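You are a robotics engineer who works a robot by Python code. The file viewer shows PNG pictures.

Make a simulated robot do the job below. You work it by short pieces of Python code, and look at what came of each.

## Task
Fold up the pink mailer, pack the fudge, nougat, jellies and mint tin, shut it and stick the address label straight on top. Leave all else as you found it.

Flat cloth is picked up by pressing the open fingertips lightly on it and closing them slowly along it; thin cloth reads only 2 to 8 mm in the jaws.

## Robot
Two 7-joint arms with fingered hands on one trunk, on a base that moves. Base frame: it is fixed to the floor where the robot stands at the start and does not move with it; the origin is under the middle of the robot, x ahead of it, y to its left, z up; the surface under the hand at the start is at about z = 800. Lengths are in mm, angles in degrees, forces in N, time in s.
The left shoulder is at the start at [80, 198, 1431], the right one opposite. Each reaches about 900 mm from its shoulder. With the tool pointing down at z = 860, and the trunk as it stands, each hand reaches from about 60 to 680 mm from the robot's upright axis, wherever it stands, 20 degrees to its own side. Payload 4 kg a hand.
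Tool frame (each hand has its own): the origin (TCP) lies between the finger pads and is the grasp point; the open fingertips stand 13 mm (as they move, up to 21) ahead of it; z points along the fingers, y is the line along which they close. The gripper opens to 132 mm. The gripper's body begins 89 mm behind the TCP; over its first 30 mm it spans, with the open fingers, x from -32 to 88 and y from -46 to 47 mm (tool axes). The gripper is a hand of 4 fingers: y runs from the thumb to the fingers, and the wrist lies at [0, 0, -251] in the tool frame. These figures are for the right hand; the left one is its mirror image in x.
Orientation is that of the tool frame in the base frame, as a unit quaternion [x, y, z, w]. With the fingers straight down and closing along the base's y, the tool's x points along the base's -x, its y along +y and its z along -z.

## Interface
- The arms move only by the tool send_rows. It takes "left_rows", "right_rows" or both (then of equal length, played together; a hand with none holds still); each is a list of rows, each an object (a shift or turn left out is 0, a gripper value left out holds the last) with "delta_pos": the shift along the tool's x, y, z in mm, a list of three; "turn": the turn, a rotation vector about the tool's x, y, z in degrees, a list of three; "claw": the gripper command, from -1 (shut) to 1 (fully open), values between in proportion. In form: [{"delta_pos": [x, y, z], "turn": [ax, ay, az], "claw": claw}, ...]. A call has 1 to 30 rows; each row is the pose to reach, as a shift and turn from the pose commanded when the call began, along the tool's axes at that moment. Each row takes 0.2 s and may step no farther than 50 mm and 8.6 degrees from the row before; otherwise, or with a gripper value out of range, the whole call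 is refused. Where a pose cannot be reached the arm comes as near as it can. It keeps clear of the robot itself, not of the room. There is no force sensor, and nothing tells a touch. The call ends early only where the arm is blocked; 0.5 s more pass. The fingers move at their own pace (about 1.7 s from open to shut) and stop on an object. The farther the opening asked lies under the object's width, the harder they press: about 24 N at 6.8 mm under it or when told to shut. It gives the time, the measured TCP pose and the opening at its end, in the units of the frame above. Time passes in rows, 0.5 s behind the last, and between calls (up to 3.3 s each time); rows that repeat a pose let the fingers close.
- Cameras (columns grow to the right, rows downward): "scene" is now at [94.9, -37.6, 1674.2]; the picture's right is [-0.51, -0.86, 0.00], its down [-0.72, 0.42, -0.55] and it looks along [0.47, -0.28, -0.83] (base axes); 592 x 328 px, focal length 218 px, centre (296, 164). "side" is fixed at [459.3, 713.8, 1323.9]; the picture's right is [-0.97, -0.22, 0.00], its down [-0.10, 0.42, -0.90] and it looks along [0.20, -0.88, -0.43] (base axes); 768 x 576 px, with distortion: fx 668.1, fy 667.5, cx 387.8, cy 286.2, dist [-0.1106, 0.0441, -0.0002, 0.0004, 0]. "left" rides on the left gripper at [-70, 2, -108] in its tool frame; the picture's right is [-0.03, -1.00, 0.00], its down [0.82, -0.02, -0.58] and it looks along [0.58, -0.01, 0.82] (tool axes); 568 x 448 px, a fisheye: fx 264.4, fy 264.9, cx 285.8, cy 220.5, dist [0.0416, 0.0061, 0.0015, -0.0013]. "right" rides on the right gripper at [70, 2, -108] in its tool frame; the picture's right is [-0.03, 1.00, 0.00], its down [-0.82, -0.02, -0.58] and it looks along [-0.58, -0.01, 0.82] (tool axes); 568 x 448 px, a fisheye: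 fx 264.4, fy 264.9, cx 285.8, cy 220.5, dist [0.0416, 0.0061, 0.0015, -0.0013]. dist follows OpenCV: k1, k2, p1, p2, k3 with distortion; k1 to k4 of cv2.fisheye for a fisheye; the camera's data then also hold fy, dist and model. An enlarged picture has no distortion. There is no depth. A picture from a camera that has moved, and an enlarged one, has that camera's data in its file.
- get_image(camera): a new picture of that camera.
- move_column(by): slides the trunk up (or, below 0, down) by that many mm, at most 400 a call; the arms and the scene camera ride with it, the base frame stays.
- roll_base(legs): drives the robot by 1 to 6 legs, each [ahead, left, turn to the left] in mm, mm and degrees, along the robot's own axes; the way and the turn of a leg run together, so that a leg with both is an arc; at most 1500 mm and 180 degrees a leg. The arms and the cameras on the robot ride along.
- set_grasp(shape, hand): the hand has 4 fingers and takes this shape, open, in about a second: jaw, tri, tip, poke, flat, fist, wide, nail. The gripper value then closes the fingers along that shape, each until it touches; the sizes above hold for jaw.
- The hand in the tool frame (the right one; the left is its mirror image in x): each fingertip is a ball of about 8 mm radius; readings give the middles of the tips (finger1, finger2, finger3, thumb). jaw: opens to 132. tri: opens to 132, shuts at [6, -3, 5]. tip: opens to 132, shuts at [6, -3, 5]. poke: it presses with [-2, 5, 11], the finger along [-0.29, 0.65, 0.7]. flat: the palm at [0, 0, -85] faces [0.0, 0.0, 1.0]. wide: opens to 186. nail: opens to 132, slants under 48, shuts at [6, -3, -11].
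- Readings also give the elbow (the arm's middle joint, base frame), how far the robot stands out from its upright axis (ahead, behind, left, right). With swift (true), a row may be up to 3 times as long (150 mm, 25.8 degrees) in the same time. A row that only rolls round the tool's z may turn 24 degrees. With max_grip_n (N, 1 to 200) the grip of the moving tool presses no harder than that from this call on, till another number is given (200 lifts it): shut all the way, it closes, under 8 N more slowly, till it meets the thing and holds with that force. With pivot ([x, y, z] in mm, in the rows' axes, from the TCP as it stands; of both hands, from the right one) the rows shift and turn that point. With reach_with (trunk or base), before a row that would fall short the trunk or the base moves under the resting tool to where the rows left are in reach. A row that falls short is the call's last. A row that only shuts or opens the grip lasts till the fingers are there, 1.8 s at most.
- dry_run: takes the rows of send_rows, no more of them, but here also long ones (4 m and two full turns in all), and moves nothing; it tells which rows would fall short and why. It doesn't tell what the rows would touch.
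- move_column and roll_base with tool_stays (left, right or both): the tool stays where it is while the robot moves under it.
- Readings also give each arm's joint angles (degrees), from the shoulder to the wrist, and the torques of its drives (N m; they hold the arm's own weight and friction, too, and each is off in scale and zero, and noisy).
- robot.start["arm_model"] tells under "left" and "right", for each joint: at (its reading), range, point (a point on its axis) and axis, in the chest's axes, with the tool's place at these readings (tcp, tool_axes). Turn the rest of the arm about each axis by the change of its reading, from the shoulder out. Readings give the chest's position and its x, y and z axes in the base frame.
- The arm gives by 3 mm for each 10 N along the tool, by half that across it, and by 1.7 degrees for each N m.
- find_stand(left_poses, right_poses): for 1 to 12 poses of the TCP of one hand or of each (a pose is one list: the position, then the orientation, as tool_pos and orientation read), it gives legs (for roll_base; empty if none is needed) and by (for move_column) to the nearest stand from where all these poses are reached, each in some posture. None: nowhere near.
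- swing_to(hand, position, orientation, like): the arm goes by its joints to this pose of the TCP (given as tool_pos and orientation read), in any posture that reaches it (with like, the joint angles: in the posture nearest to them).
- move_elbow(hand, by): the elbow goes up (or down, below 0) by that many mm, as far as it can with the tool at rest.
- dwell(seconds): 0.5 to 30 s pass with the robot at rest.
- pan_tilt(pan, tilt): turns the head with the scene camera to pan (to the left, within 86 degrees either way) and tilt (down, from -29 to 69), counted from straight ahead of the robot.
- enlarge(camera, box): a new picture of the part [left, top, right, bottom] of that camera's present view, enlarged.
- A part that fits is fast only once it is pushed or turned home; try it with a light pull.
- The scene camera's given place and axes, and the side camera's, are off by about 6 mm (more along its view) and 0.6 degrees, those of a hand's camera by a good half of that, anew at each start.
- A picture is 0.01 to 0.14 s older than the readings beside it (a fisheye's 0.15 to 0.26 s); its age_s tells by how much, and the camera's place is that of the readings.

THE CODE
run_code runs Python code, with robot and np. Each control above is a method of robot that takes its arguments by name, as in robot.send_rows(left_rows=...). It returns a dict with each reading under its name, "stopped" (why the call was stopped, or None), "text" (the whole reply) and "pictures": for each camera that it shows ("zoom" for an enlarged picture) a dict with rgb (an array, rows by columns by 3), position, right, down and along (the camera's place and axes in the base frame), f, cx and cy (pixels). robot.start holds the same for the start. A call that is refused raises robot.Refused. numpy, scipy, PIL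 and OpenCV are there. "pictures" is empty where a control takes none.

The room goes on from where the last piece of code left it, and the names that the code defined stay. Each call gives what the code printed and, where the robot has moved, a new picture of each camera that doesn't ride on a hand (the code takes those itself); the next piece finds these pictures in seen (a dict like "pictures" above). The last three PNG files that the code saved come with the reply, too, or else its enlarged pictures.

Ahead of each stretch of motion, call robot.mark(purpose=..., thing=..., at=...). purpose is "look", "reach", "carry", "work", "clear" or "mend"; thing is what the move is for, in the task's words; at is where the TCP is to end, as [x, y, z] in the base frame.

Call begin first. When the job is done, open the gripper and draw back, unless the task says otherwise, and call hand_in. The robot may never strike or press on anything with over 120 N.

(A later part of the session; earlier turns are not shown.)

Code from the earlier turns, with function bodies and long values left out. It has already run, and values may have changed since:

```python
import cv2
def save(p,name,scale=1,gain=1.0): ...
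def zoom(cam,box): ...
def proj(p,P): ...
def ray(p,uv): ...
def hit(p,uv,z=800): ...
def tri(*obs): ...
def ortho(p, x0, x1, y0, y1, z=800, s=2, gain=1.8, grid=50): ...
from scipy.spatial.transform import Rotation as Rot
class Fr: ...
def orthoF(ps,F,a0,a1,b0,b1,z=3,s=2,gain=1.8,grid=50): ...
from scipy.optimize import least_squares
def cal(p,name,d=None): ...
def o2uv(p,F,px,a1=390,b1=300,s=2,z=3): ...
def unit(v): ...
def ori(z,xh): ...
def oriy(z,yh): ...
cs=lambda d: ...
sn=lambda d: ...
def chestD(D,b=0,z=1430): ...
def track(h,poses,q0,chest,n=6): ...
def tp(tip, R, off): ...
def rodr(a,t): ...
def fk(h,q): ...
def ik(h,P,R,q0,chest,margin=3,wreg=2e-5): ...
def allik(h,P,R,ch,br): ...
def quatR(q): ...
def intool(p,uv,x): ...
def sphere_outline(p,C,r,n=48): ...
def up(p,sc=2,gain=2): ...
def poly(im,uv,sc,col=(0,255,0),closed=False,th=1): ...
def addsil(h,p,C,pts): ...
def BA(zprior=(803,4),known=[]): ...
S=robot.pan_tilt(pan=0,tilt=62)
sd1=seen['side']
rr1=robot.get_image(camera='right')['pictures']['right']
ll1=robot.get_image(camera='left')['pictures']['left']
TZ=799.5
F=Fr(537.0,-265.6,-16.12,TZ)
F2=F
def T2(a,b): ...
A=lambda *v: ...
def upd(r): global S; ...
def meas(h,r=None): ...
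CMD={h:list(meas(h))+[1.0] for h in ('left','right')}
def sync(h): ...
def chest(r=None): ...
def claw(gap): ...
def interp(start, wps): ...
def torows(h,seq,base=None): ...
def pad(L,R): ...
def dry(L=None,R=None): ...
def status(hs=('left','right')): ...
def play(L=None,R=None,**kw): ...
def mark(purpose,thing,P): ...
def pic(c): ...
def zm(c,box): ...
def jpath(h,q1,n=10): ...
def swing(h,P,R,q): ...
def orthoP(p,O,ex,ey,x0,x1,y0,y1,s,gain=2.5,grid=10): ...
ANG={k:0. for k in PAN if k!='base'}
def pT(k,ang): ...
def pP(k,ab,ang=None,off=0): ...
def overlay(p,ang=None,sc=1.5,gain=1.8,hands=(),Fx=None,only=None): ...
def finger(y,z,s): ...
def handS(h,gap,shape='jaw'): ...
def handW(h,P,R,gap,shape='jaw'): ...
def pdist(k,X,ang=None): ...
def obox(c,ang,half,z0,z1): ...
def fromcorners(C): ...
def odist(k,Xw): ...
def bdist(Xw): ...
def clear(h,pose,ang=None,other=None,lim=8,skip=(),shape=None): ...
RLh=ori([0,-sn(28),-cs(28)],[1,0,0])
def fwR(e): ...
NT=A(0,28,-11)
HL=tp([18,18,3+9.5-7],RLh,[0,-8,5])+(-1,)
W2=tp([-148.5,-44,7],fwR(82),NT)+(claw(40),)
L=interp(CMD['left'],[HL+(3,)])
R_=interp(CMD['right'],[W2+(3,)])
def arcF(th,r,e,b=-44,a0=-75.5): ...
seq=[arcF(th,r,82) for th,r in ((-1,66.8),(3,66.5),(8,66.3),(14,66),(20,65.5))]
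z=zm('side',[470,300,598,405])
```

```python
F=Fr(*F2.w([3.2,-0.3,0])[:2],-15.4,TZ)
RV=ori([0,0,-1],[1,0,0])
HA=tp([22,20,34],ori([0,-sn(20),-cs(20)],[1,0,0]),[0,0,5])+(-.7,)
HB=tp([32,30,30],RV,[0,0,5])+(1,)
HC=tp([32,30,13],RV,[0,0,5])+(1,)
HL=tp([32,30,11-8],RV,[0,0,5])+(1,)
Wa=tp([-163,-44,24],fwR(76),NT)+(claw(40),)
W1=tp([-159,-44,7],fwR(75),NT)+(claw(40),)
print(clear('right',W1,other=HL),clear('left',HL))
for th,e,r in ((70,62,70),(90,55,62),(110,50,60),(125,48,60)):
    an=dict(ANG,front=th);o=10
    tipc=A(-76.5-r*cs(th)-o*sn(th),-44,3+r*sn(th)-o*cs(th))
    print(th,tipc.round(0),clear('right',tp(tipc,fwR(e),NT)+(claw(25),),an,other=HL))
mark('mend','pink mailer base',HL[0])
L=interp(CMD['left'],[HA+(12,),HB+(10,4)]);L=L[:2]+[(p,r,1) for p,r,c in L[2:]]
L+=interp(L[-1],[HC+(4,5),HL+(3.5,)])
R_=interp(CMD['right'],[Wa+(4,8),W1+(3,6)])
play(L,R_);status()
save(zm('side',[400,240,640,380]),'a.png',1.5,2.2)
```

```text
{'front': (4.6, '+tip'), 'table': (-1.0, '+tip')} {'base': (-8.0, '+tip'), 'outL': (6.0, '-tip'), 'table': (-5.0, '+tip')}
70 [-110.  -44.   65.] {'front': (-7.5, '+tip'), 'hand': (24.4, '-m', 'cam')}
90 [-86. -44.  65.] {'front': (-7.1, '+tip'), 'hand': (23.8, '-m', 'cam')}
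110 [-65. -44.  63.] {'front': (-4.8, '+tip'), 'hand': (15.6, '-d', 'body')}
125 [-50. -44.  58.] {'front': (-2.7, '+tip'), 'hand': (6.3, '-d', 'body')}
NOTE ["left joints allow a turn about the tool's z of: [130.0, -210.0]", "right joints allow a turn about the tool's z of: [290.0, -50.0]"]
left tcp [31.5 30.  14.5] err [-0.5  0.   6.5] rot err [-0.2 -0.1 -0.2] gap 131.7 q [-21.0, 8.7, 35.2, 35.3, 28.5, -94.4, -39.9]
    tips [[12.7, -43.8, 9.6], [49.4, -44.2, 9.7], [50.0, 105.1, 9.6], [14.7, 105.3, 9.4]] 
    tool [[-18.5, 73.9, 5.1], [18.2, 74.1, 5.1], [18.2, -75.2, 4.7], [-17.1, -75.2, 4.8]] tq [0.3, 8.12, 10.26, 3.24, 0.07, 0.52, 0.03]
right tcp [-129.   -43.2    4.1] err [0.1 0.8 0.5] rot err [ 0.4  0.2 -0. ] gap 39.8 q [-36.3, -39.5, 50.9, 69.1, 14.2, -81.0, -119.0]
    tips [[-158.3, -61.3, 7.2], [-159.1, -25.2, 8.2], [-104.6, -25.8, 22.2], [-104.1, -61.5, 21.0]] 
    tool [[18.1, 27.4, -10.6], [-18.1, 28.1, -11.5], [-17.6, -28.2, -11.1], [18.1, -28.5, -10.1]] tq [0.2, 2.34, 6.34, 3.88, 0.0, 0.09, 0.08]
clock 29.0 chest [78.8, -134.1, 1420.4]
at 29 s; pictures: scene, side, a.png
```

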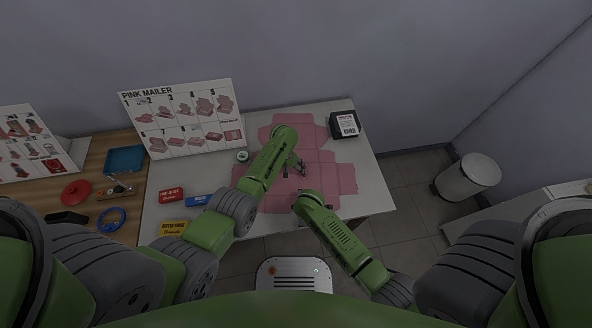

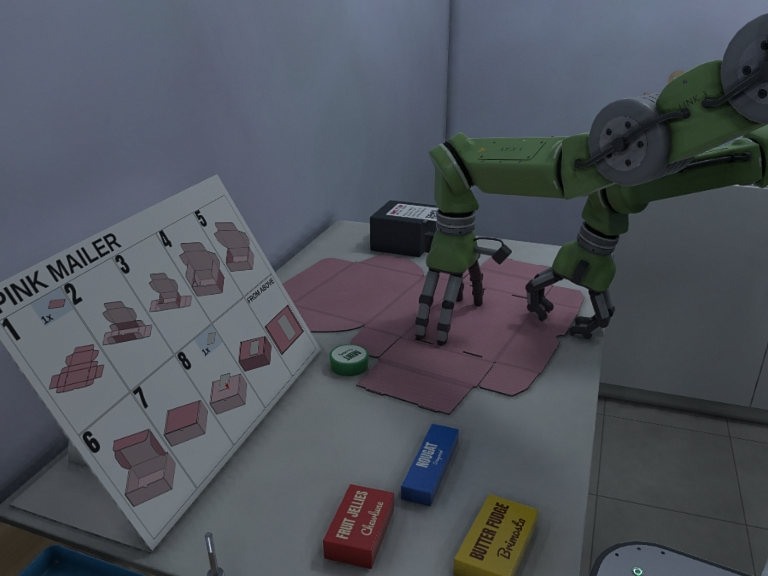

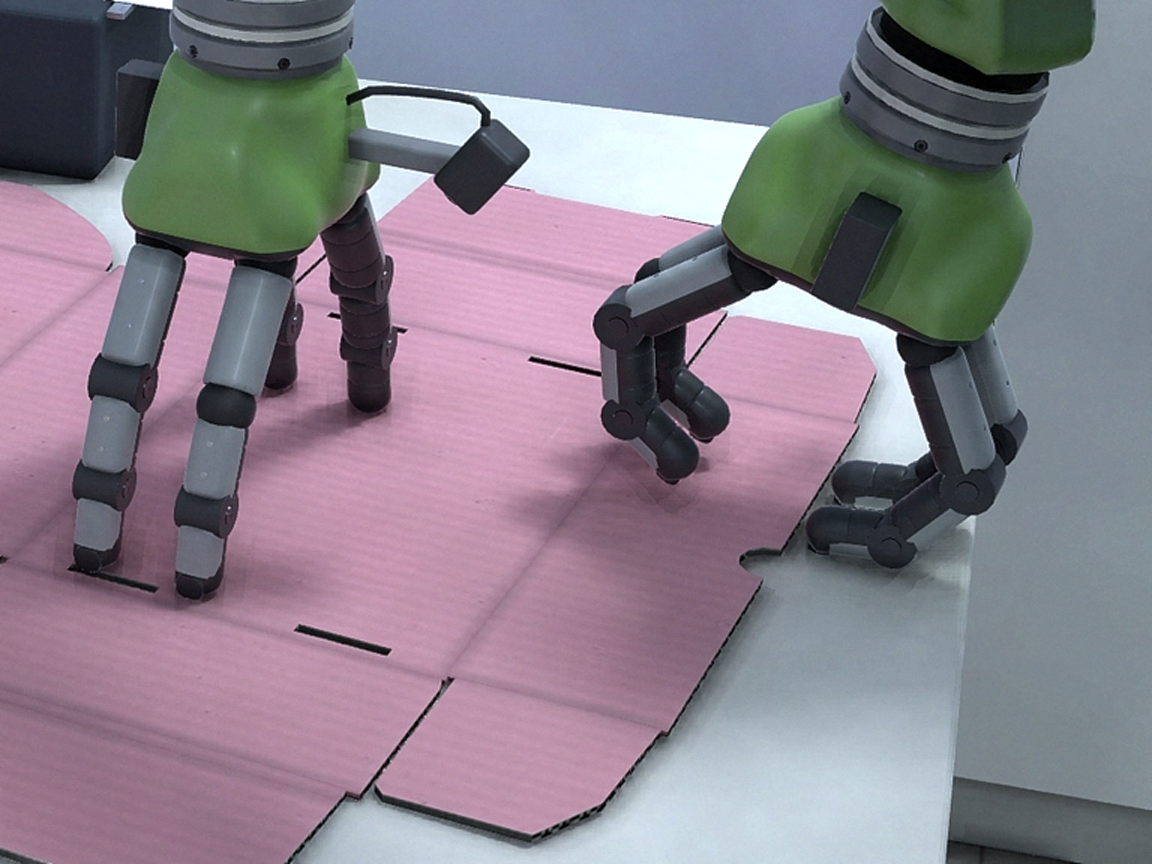

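```python
W2=tp([-143.5,-44,5.5],fwR(75),NT)+(claw(40),)
mark('work','pink mailer front wall',W2[0])
play(None,interp(CMD['right'],[W2+(4,)]));status()
save(zm('side',[545,300,625,360]),'a.png',1.5,2.2)
save(zm('right',[250,140,430,300]),'b.png',1.8,2)
```

```text
NOTE ["right joints allow a turn about the tool's z of: [290.0, -50.0]"]
left tcp [33.6 30.  14.7] err [ 1.6 -0.   6.7] rot err [ 0.1 -0.6  0.1] gap 131.4 q [-21.1, 9.0, 34.9, 35.1, 28.0, -94.1, -39.8]
    tips [[15.3, -44.0, 9.3], [52.0, -44.1, 9.7], [51.2, 104.0, 10.0], [16.3, 103.7, 9.3]] 
    tool [[-18.5, 73.9, 5.1], [18.2, 74.1, 5.1], [17.7, -74.0, 5.0], [-17.2, -73.8, 5.3]] tq [-1.69, 7.4, 8.27, 2.18, 0.47, -0.21, -0.01]
right tcp [-117.7  -44.4    5.9] err [-4.1 -0.4  3.8] rot err [ 0.2  0.8 -0. ] gap 42.5 q [-34.2, -37.3, 50.8, 67.4, 15.6, -81.9, -121.2]
    tips [[-150.3, -62.4, 8.7], [-150.6, -26.0, 8.7], [-93.1, -26.9, 23.6], [-92.6, -62.6, 22.6]] 
    tool [[18.0, 30.9, -10.7], [-18.4, 31.2, -10.7], [-17.6, -28.2, -11.1], [18.1, -28.5, -10.1]] tq [1.57, 6.64, 6.47, 3.2, -1.48, 0.95, -0.01]
clock 30.3 chest [78.4, -133.2, 1420.8]
at 30 s; pictures: scene, side, a.png, b.png
```

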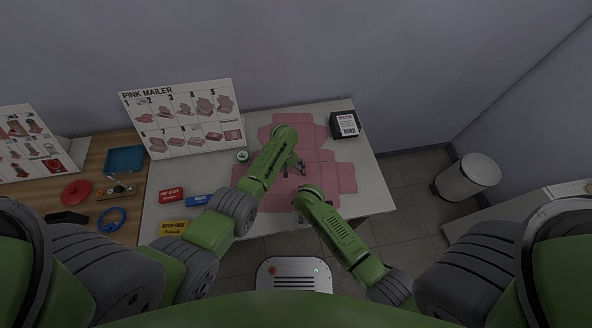

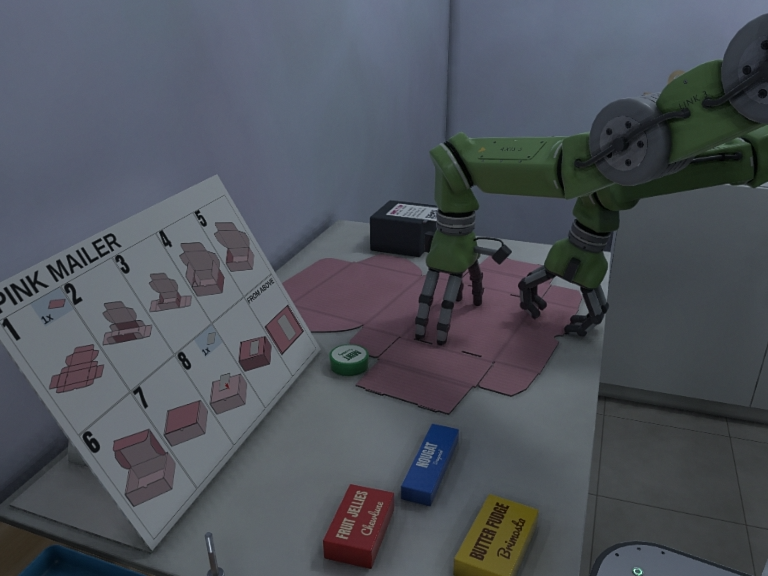

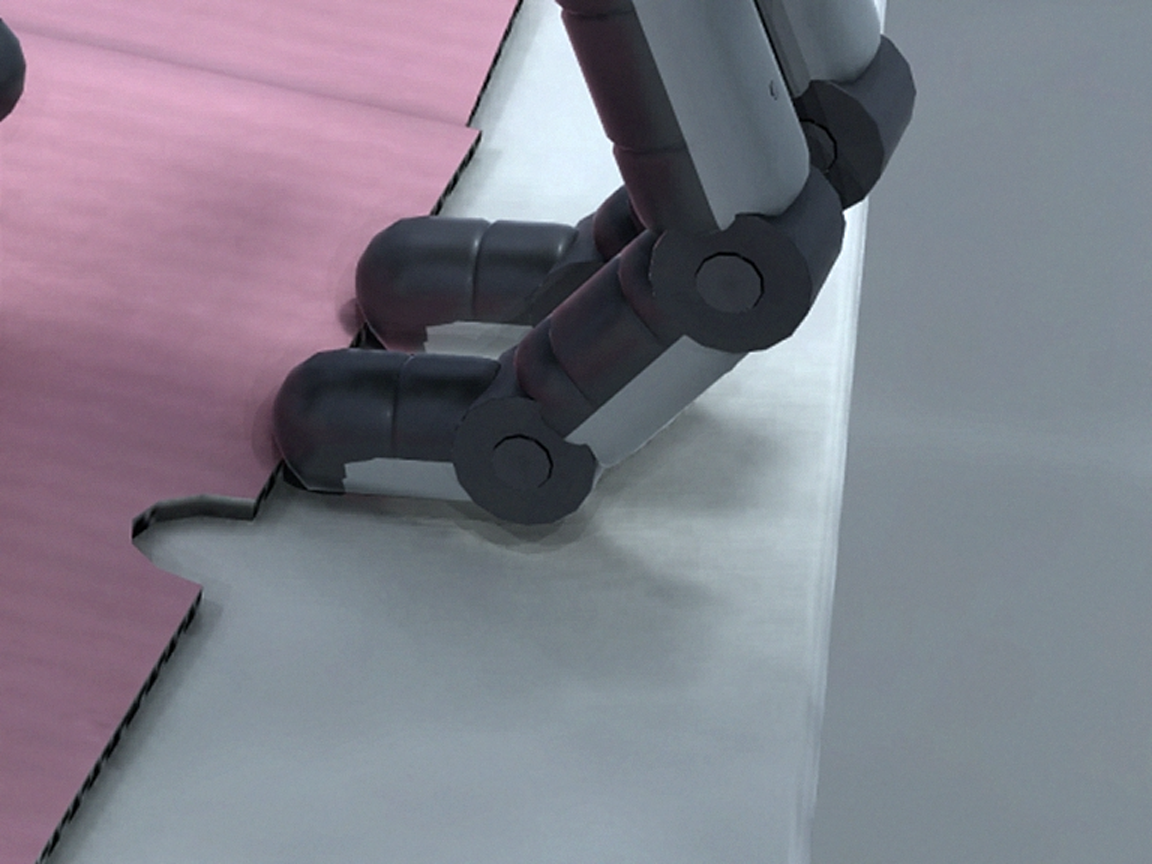

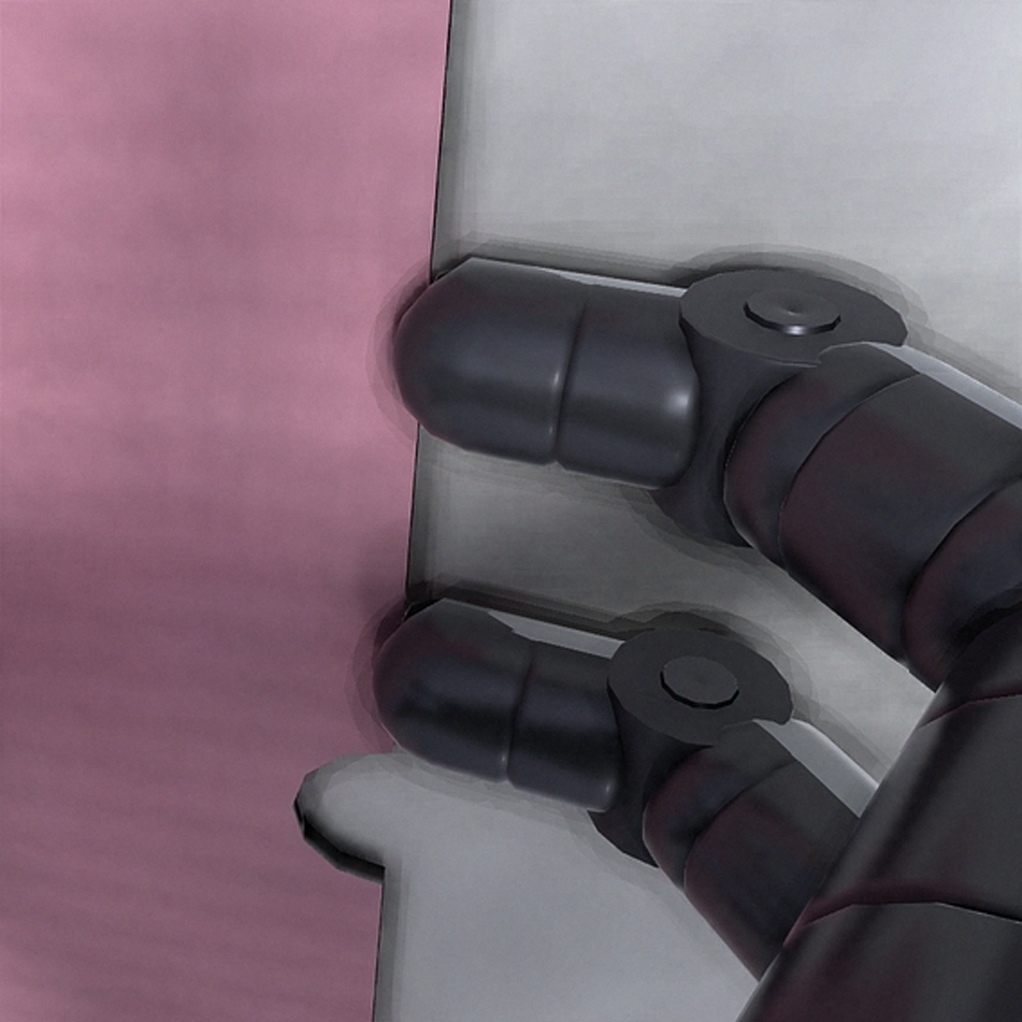

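```python
def arcN(th,comp,e=75,b=-44,a0=-74.3,r=70.3,gap=40):
    c=A(a0-(r-comp)*cs(th),b,3+(r-comp)*sn(th))   # contact point
    return tp(c+A(-5.8,0,7.7),fwR(e),NT)+(claw(gap),)
seq=[arcN(th,c) for th,c in ((-1.5,7.3),(1.5,7.8),(5,8),(9,8),(13,8))]
mark('work','pink mailer front wall',seq[-1][0])
play(None,seq);status()
save(zm('side',[520,275,632,359]),'a.png',1.5,2.2)
```

```text
NOTE ["right joints allow a turn about the tool's z of: [290.0, -50.0]"]
left tcp [35.6 29.  14.1] err [ 3.6 -1.   6.1] rot err [ 0.  -0.2 -0. ] gap 132.1 q [-21.0, 9.0, 35.1, 35.0, 28.4, -94.5, -39.5]
    tips [[17.4, -44.9, 8.4], [53.8, -45.1, 9.0], [53.3, 103.0, 9.2], [17.3, 103.1, 7.9]] 
    tool [[-18.2, 73.9, 5.6], [18.2, 74.1, 5.1], [17.7, -74.0, 5.0], [-18.3, -74.1, 6.2]] tq [-1.04, 6.08, 8.09, 2.22, 0.49, 0.06, -0.12]
right tcp [-110.   -42.6   19.7] err [ 0.9  1.4 -1.6] rot err [0.2 0.1 0.1] gap 38.4 q [-34.1, -38.4, 52.6, 69.0, 15.8, -83.9, -120.7]
    tips [[-135.3, -60.9, 24.1], [-137.0, -24.6, 25.0], [-85.7, -25.0, 37.7], [-85.1, -60.7, 36.7]] 
    tool [[18.3, 23.3, -10.8], [-18.0, 24.7, -12.0], [-17.6, -28.2, -11.1], [18.1, -28.5, -10.1]] tq [-0.05, 4.29, 7.22, 4.18, -0.1, 0.0, 0.07]
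clock 31.8 chest [82.2, -134.7, 1419.9]
at 32 s; pictures: scene, side, a.png
```

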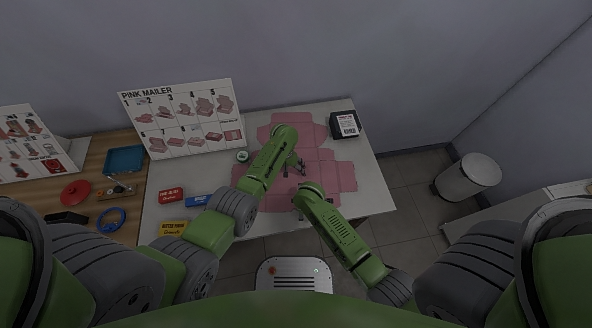

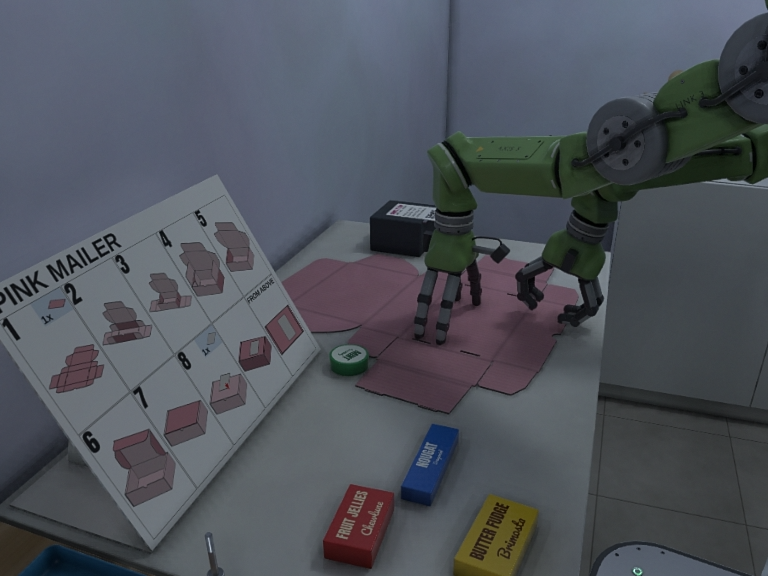

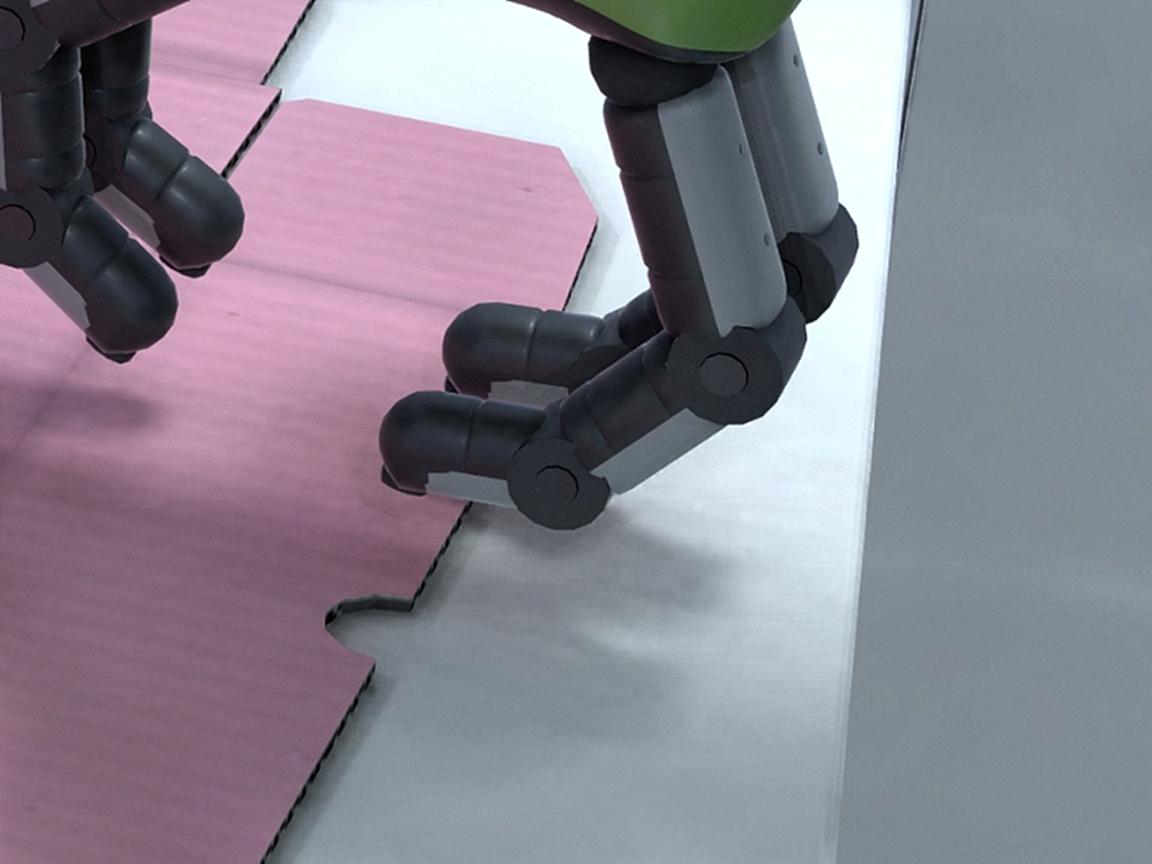

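```python
save(ortho(cal(sd1,'side'),260,460,-660,200,z=TZ,s=1.4,gain=1.6,grid=20),'a.png')
save(ortho(cal(rr1,'right'),260,460,-660,200,z=TZ,s=1.4,gain=1.6,grid=20),'b.png')
def edgefit(p,ys,guess,w=25):
    out=[]
    for y in ys:
        xs=guess(y)+np.arange(-w,w,.25);P=np.c_[xs,np.full_like(xs,y),np.full_like(xs,TZ)]
        uv=proj(p,P).astype(np.float32);v=cv2.remap(p['rgb'].mean(2).astype(np.float32),uv[None,:,0]-.5,uv[None,:,1]-.5,cv2.INTER_LINEAR)[0]
        gd=np.convolve(np.gradient(v),np.ones(9)/9,'same');gd[:8]=gd[-8:]=0;out.append((y,xs[gd.argmax()]))
    return np.array(out)
for nm,p,ys in (('side',cal(sd1,'side'),range(-560,200,40)),('right',cal(rr1,'right'),range(-580,-250,30)),('left',cal(ll1,'left'),range(-60,160,30))):
    e=edgefit(p,ys,lambda y:358+0.1*y);k=np.polyfit(e[:,0],e[:,1],1);print(nm,k,np.degrees(np.arctan(k[0])),'x at -275:',np.polyval(k,-275),(e[:,1]-np.polyval(k,e[:,0])).round(1))
save(orthoF([pic('side'),zm('side',[340,300,560,440])],F,-200,100,-20,290,s=3),'c.png')
```

```text
side [1.00932018e-01 3.58146930e+02] 5.763460196151 x at -275: 330.390625 [ 0.1 -0.7 -0.4  0.   0.2  0.4  0.4  0.4  0.1 -0.2  0.   0.2 -0.3 -0.1
  0.1  0.1  0.  -0.3 -0. ]
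right [7.93939394e-02 3.44821212e+02] 4.539415711754413 x at -275: 322.9878787878788 [ 0.2  0.3  1.5  1.8 -2.5 -2.2 -0.8 -0.4  0.2  0.5  1.4]
left [1.00793651e-01 3.58964286e+02] 5.755612205404142 x at -275: 331.24603174603203 [-0.2 -0.2  0.8 -0.5 -0.  -0.   0.4 -0.3]
at 32 s; pictures: a.png, b.png, c.png
```

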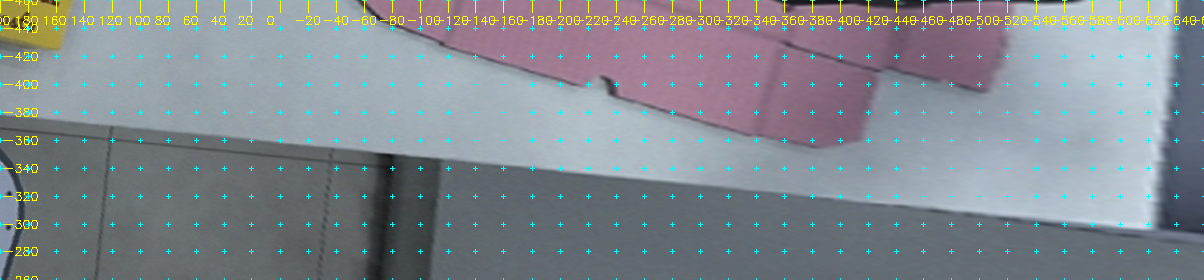

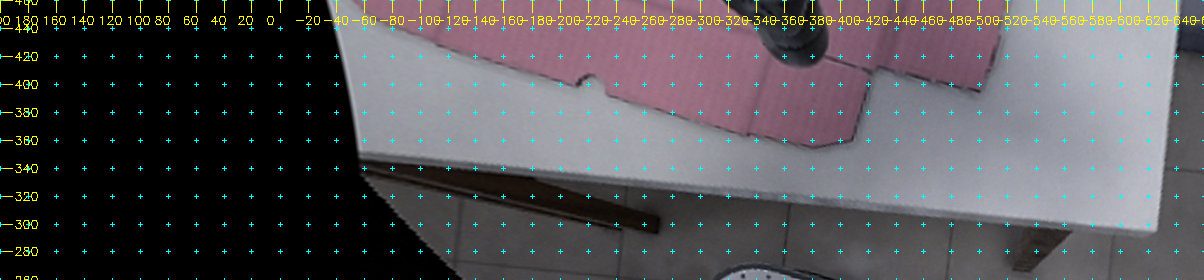

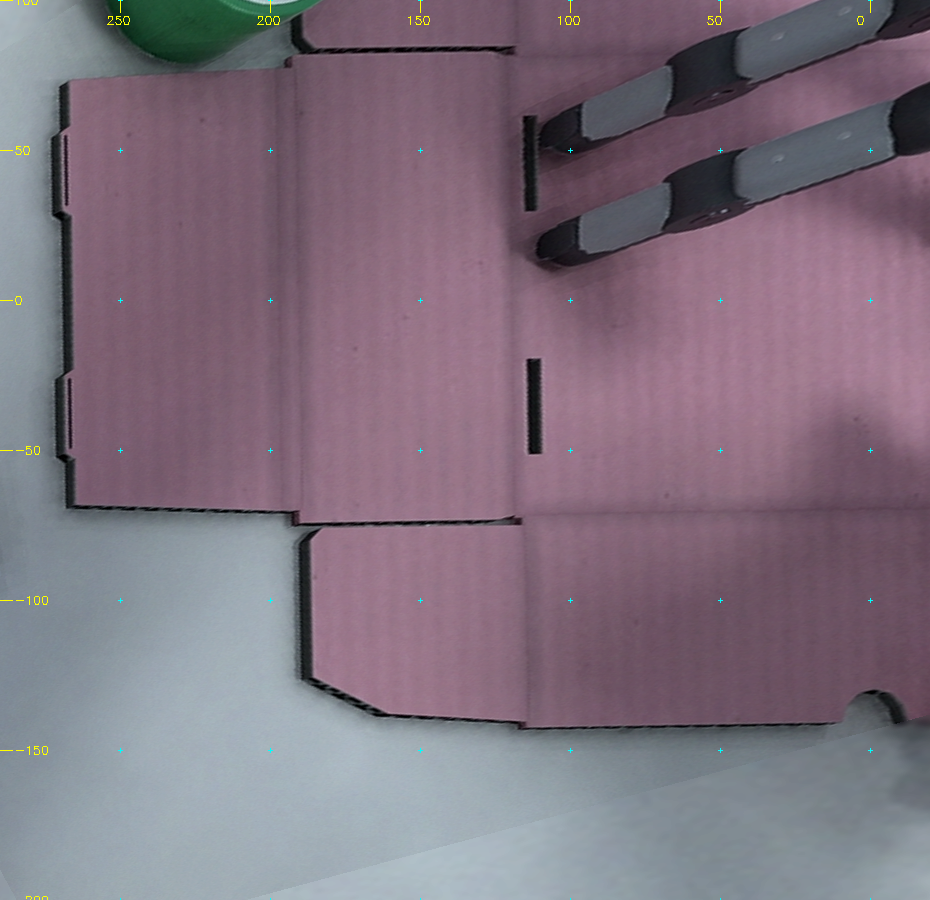

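```python
F=Fr(*F.w([6.8,0,0])[:2],-14.5,TZ)
c0=A(*S['robot x, y, heading']);ch0=chest()
mark('carry','pink mailer',A(502,-262,814))
r=upd(robot.roll_base(legs=[[-70,-108,8.7]]));print(r['stopped'],r['robot x, y, heading'])
c1=A(*S['robot x, y, heading'])
Rz=Rot.from_euler('z',c1[2]-c0[2],degrees=True).as_matrix()
def ride(P): return Rz@(P-A(c0[0],c0[1],0))+A(c1[0],c1[1],0)
for h in CMD: CMD[h][0]=ride(CMD[h][0]);CMD[h][1]=Rz@CMD[h][1]
F=Fr(*ride(F.o)[:2],F.ang+c1[2]-c0[2],TZ);print(F.o,F.ang)
status()
save(overlay(zm('side',[300,200,660,440])),'a.png')
```

```text
None [-10.6, -221.3, -7.5]
[ 469.21881226 -284.61179504  799.5       ] -5.600000000000001
left tcp [32.  27.4 15.1] err [ 6.3 -2.2  7.1] rot err [-0.3 -0.4  0.1] gap 131.3 q [-20.9, 8.9, 35.2, 35.2, 28.5, -94.3, -39.7]
    tips [[12.5, -46.0, 9.5], [48.7, -46.3, 10.3], [50.8, 101.1, 9.8], [14.7, 101.1, 9.4]] 
    tool [[-18.4, 73.6, 5.9], [17.8, 73.4, 5.3], [17.7, -74.0, 5.0], [-18.4, -73.5, 5.2]] tq [-1.0, 6.35, 8.2, 2.24, 0.15, -0.15, -0.06]
right tcp [-114.3  -42.8   20.1] err [ 4.1 -0.7 -1.2] rot err [ 0.2  0.  -0. ] gap 38.5 q [-34.2, -38.5, 52.6, 69.1, 15.8, -83.9, -120.7]
    tips [[-143.6, -60.0, 22.5], [-142.5, -24.7, 23.8], [-89.6, -25.7, 38.2], [-89.7, -61.4, 37.2]] 
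    tool [[17.6, 27.4, -9.9], [-17.7, 26.6, -10.9], [-17.6, -28.2, -11.1], [18.1, -28.5, -10.1]] tq [0.21, 4.78, 7.19, 4.33, -0.15, 0.1, 0.04]
clock 33.7 chest [-7.2, -224.7, 1421.5]
at 34 s; pictures: scene, side, a.png
```

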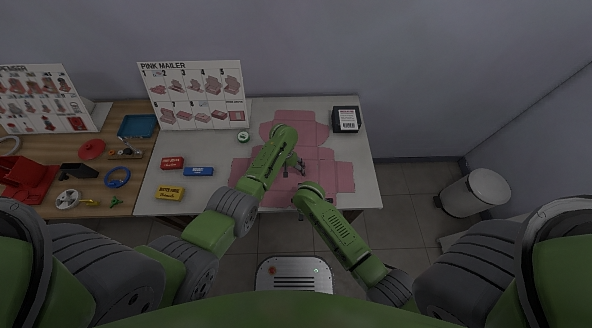

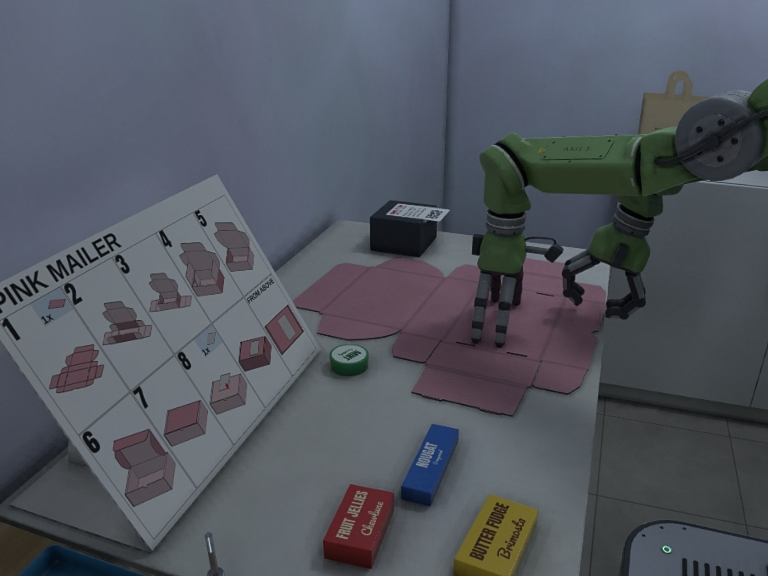

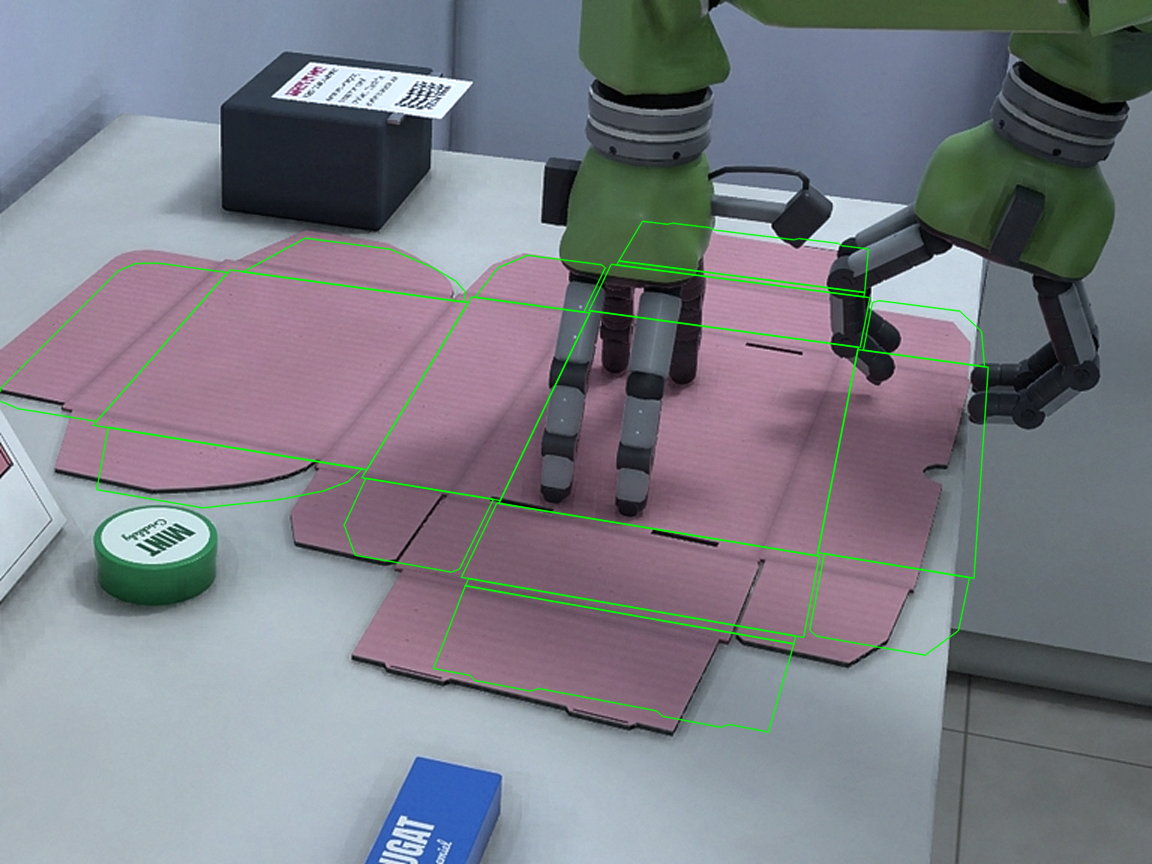

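```python
def fit(obs,free=('x','y','ang'),ang=None,prior=None,apply=True):
    global F
    ang=dict(ang or ANG);x0=[{'x':F.o[0],'y':F.o[1],'ang':F.ang}.get(k,ang.get(k)) for k in free]
    def un(x):
        d=dict(zip(free,x));a=dict(ang);a.update({k:v for k,v in d.items() if k in a})
        return Fr(d.get('x',F.o[0]),d.get('y',F.o[1]),d.get('ang',F.ang),TZ),a
    def res(x):
        Fx,a=un(x);r=[]
        for o in obs:
            p,uv,k,ab=o[:4];off=o[4] if len(o)>4 else 0
            W=Fx.w(pP(k,ab,a,off))[0];r+=list((proj(p,W)-uv)*np.linalg.norm(W-p['position'])/p['f'])
        return np.r_[r,0.003*(x-np.array(x0))]
    s=least_squares(res,x0);Fx,a=un(s.x)
    print({k:round(float(v),1) for k,v in zip(free,s.x)},'resid mm',np.linalg.norm(s.fun[:2*len(obs)].reshape(-1,2),axis=1).round(1))
    if apply: F=Fx;ANG.update(a)
    return Fx,a
z=zm('side',[300,200,660,440])
fit([(z,A(*u)/1.5,k,ab) for u,k,ab in [((351,657),'inL',(71,264.5)),((674,731),'inL',(-71,264.5)),((55,469),'flL',(269,168.5)),((914,590),'front',(-147,115)),((774,349),'base',(-40.3,-112)),((685,538),'base',(-40.3,112))]])
save(overlay(z),'a.png');status(('left',))
def edge_a(b,Fx=None):
    Fx=Fx or F;p=Fx.w([0,b,0]);d=Fx.R[:,0];return (358.5+.1009*p[1]-p[0])/(d[0]-.1009*d[1])
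print([round(edge_a(b),1) for b in (-250,0,250)])
save(zm('side',[455,300,535,360]),'b.png',1.5,2.2)
```

```text
{'x': 486.7, 'y': -278.4, 'ang': -9.9} resid mm [0.7 0.5 0.3 0.4 0.3 0.5]
left tcp [13.6 20.5 15.1] err [ 6.4 -1.8  7.1] rot err [-0.3 -0.4  0.1] gap 131.3 q [-20.9, 8.9, 35.2, 35.2, 28.5, -94.3, -39.7]
    tips [[-0.3, -54.1, 9.5], [35.8, -51.7, 10.3], [26.9, 95.4, 9.8], [-9.1, 92.8, 9.4]] 
    tool [[-18.4, 73.6, 5.9], [17.8, 73.4, 5.3], [17.7, -74.0, 5.0], [-18.4, -73.5, 5.2]] tq [-1.0, 6.35, 8.2, 2.24, 0.15, -0.15, -0.06]
clock 33.7 chest [-7.2, -224.7, 1421.5]
[np.float64(-138.0), np.float64(-155.9), np.float64(-173.8)]
at 34 s; pictures: a.png, b.png
```

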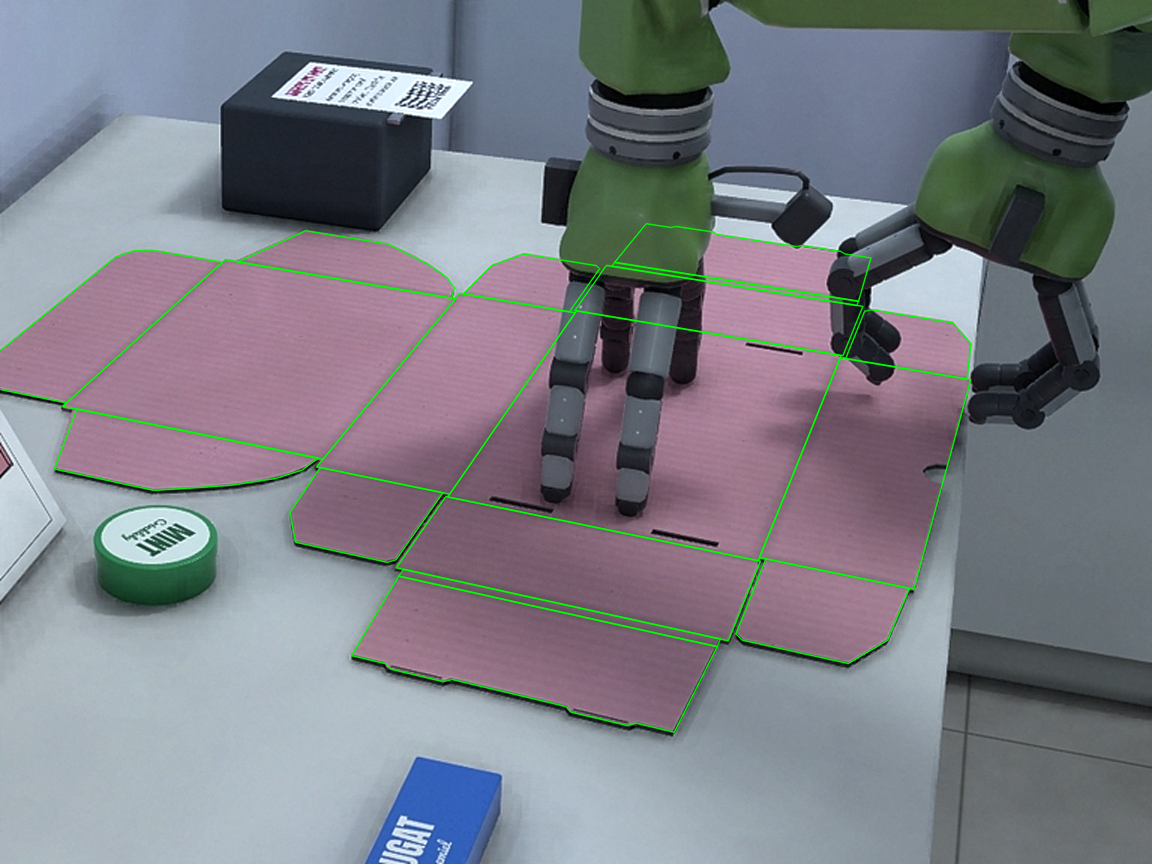

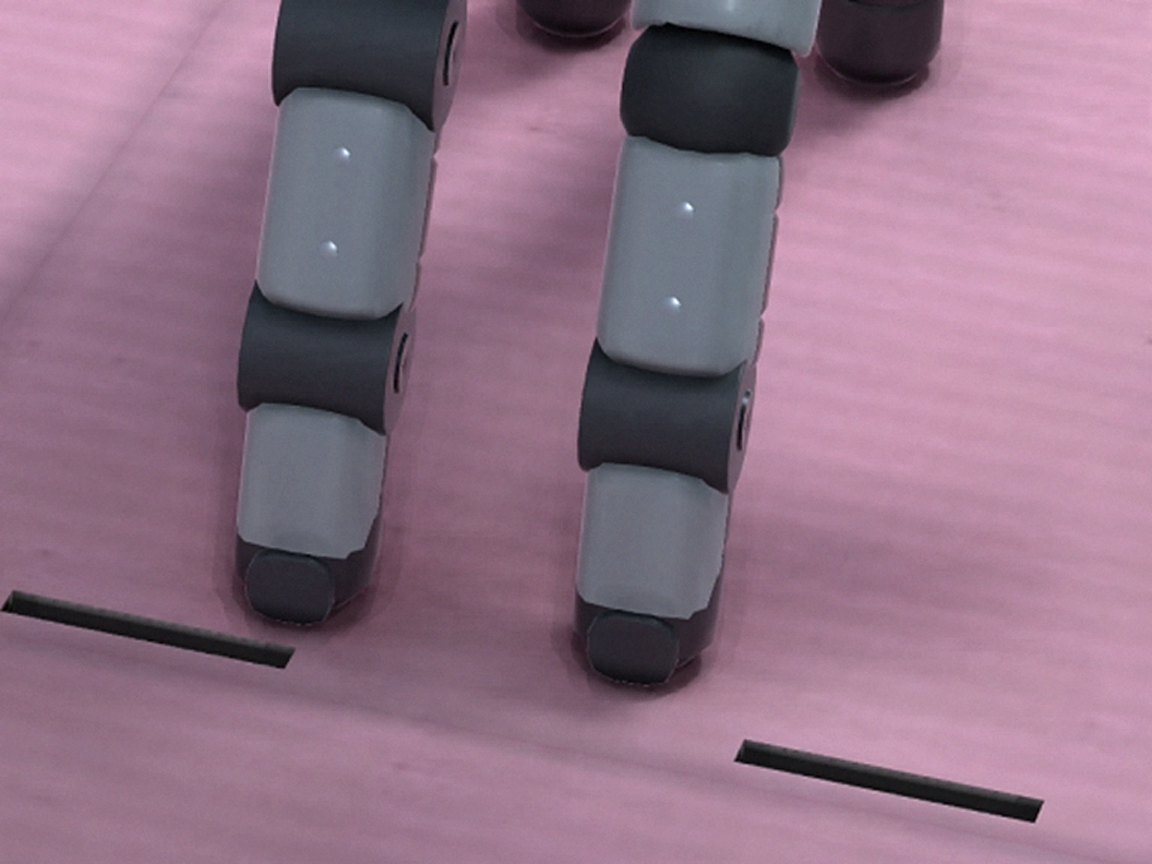

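```python
Fold=F
Ft=Fr(375,-272,-5.3,TZ)
def carryto(pose,F0_,F1_): return F1_.w(F0_.l(pose[0])),F1_.R@F0_.R.T@pose[1],pose[2]
Pm,Rm=meas('left');st=[A(Pm[0],Pm[1],CMD['left'][0][2]+3.3),CMD['left'][1],1.0]
end=carryto(st,Fold,Ft)
L=[tuple(st)]+interp(st,[end+(13,)])
F=Ft
Ra=tp([-172,-72,26],fwR(66),NT)+(claw(40),);Rb=tp([-168,-72,-12],fwR(55),NT)+(claw(44),)
R_=interp(CMD['right'],[Ra+(20,8),Rb+(15,3)])
print(len(L),len(R_));dry(L,R_)
mark('carry','pink mailer',end[0])
play(L,R_);status()
z=zm('side',[380,200,740,440]);save(overlay(z),'a.png')
```

```text
10 11
every row is in reach
left fingertips at the last pose, as now bent (base frame): [[376.0, -326.0, 811.0], [412.0, -328.0, 813.0], [417.0, -181.0, 812.0], [380.0, -179.0, 812.0]]
right fingertips at the last pose, as now bent (base frame): [[204.0, -346.0, 786.0], [207.0, -310.0, 787.0], [252.0, -314.0, 819.0], [249.0, -350.0, 818.0]]
NOTE ["left joints allow a turn about the tool's z of: [150.0, -200.0]", "right joints allow a turn about the tool's z of: [240.0, -100.0]"]
left tcp [19.7 19.5 17.2] err [ 6.  -1.   5.9] rot err [-0.3 -0.3  0.1] gap 131.4 q [-28.2, -19.1, 52.1, 50.9, 31.0, -100.3, -25.2]
    tips [[5.8, -55.3, 11.8], [41.5, -53.4, 13.0], [32.9, 94.4, 11.8], [-2.8, 92.1, 10.5]] 
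    tool [[-18.4, 73.8, 5.8], [17.3, 74.1, 4.7], [17.7, -74.0, 5.0], [-18.1, -73.9, 6.2]] tq [-0.63, 7.19, 15.63, 5.48, 0.07, 0.02, 0.03]
right tcp [-136.2  -71.    -5.4] err [ 2.5  1.  -0.4] rot err [ 0.4  0.3 -0.2] gap 42.6 q [-75.9, -55.2, 39.6, 83.1, -17.8, -73.4, -68.9]
    tips [[-166.7, -89.4, -14.2], [-166.9, -53.4, -13.3], [-117.7, -52.8, 20.8], [-118.3, -89.1, 19.5]] 
    tool [[18.6, 29.9, -10.2], [-17.4, 29.8, -10.9], [-18.4, -30.0, -10.9], [17.9, -29.0, -10.3]] tq [0.12, -2.57, 4.02, 3.75, -0.65, -0.25, 0.04]
clock 37.1 chest [-7.2, -224.8, 1417.1]
at 37 s; pictures: scene, side, a.png
```

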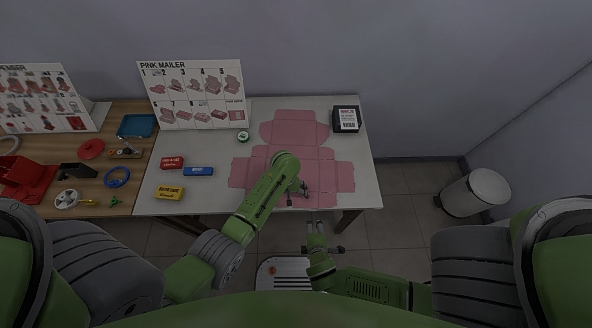

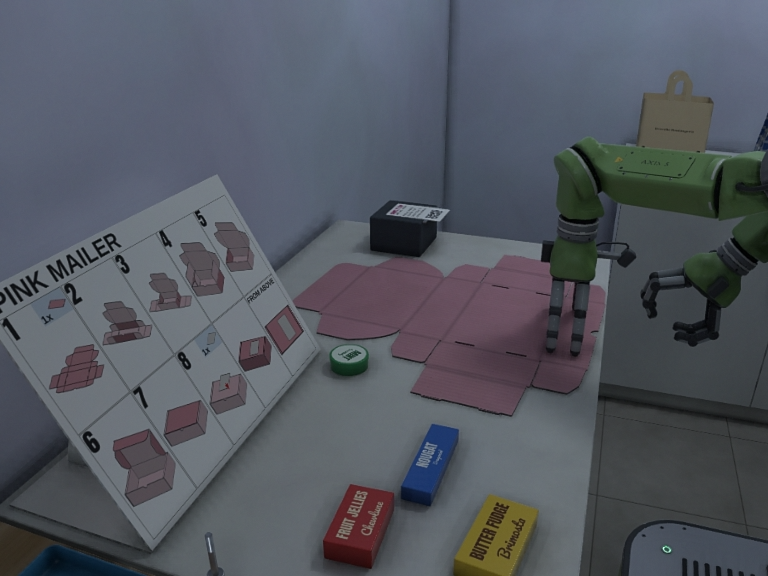

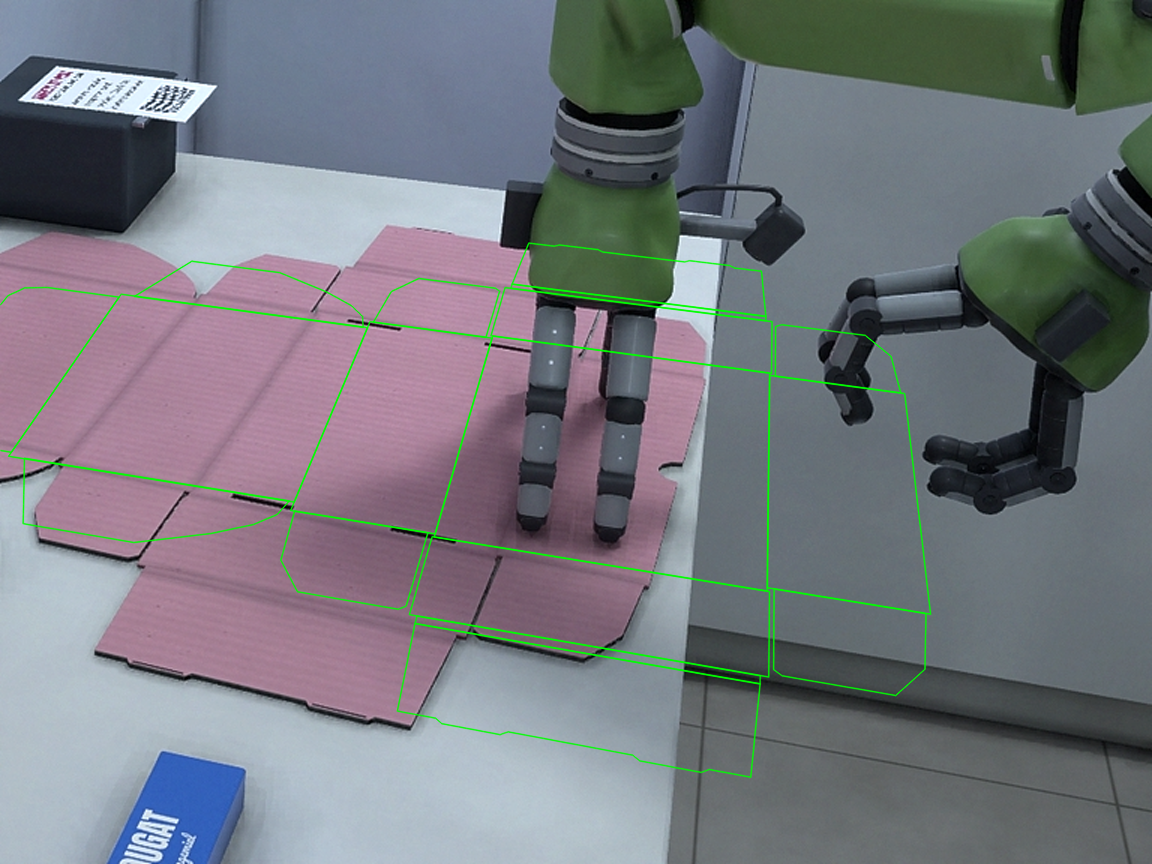

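```python
sync('left');sync('right')
F=Fold
fit([(z,A(*u)/1.5,k,ab) for u,k,ab in [((95,652),'inL',(71,264.5)),((410,725),'inL',(-71,264.5)),((650,585),'front',(-147,115)),((423,535),'base',(-40.3,112)),((374,325),'base',(40.3,-112))]])
Fold=F
Pm,Rm=meas('left');print(F.l(Pm))
Rh=Fold.R@ori([0,0,-1],[1,0,0])
up1=(Pm+A(6,0,6),CMD['left'][1],1.)
up2=(Fold.w([22,25,24]),Rh,1.);dn=(Fold.w([26,25,11+5-5.5]),Rh,1.)
L=interp(CMD['left'],[up1+(10,),up2+(35,),dn+(6,)])
mark('mend','pink mailer base',dn[0])
play(L,None);status(('left',))
end=carryto(dn,Fold,Fr(373,-272,-5.0,TZ))
L=interp(CMD['left'],[(dn[0]+(end[0]-dn[0])*.04,dn[1],1.,5),end+(12,)])
mark('carry','pink mailer',end[0])
if S['left_joint torques'][3]<4.7:
    play(L,None);F=Ft;status()
z=zm('side',[380,200,740,440]);save(overlay(z),'a.png')
```

```text
{'x': 488.0, 'y': -278.8, 'ang': -9.9} resid mm [0.8 1.  0.7 0.3 0.2]
[-94.44337907   8.35283225  17.2       ]
NOTE ["left joints allow a turn about the tool's z of: [130.0, -220.0]"]
left tcp [26.6 24.8 16.1] err [ 0.6 -0.2  5.6] rot err [ 0.  -0.1 -0.3] gap 131.4 q [-20.0, 13.0, 33.6, 31.3, 27.7, -92.9, -44.9]
    tips [[8.0, -49.2, 11.0], [43.5, -49.4, 11.4], [44.8, 98.7, 11.1], [9.0, 98.8, 9.9]] 
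    tool [[-18.2, 74.1, 5.1], [17.3, 74.1, 4.7], [17.7, -74.0, 5.0], [-18.1, -73.9, 6.2]] tq [0.64, 10.91, 12.54, 4.05, 0.17, 0.76, 0.03]
clock 39.0 chest [-9.4, -224.3, 1418.2]
NOTE ["left joints allow a turn about the tool's z of: [140.0, -200.0]"]
left tcp [28.8 25.4 15.5] err [4.9 0.4 5. ] rot err [-0.2 -0.5 -0.4] gap 130.0 q [-26.9, -17.6, 51.8, 49.0, 30.5, -99.4, -30.3]
    tips [[10.5, -48.7, 10.5], [46.0, -48.8, 11.2], [46.8, 98.0, 10.1], [10.8, 99.3, 8.9]] 
    tool [[-18.2, 74.1, 5.1], [17.3, 74.1, 4.7], [17.9, -72.7, 5.3], [-18.1, -73.9, 6.2]] tq [-1.6, 3.83, 8.54, 2.44, 0.49, -0.41, 0.06]
right tcp [-134.6  -71.8   -6. ] err [ 1.6 -0.9 -0.6] rot err [-0.  -0.2  0.1] gap 42.6 q [-75.8, -55.1, 39.6, 83.1, -17.8, -73.4, -68.9]
    tips [[-165.0, -90.3, -14.9], [-165.3, -54.3, -14.0], [-116.2, -53.6, 20.2], [-116.8, -89.9, 18.9]] 
    tool [[18.6, 29.9, -10.2], [-17.4, 29.8, -10.9], [-18.4, -30.0, -10.9], [17.9, -29.0, -10.3]] tq [0.2, -3.28, 4.15, 4.1, -0.69, -0.23, 0.05]
clock 41.6 chest [-8.9, -224.3, 1418.0]
at 42 s; pictures: scene, side, a.png
```

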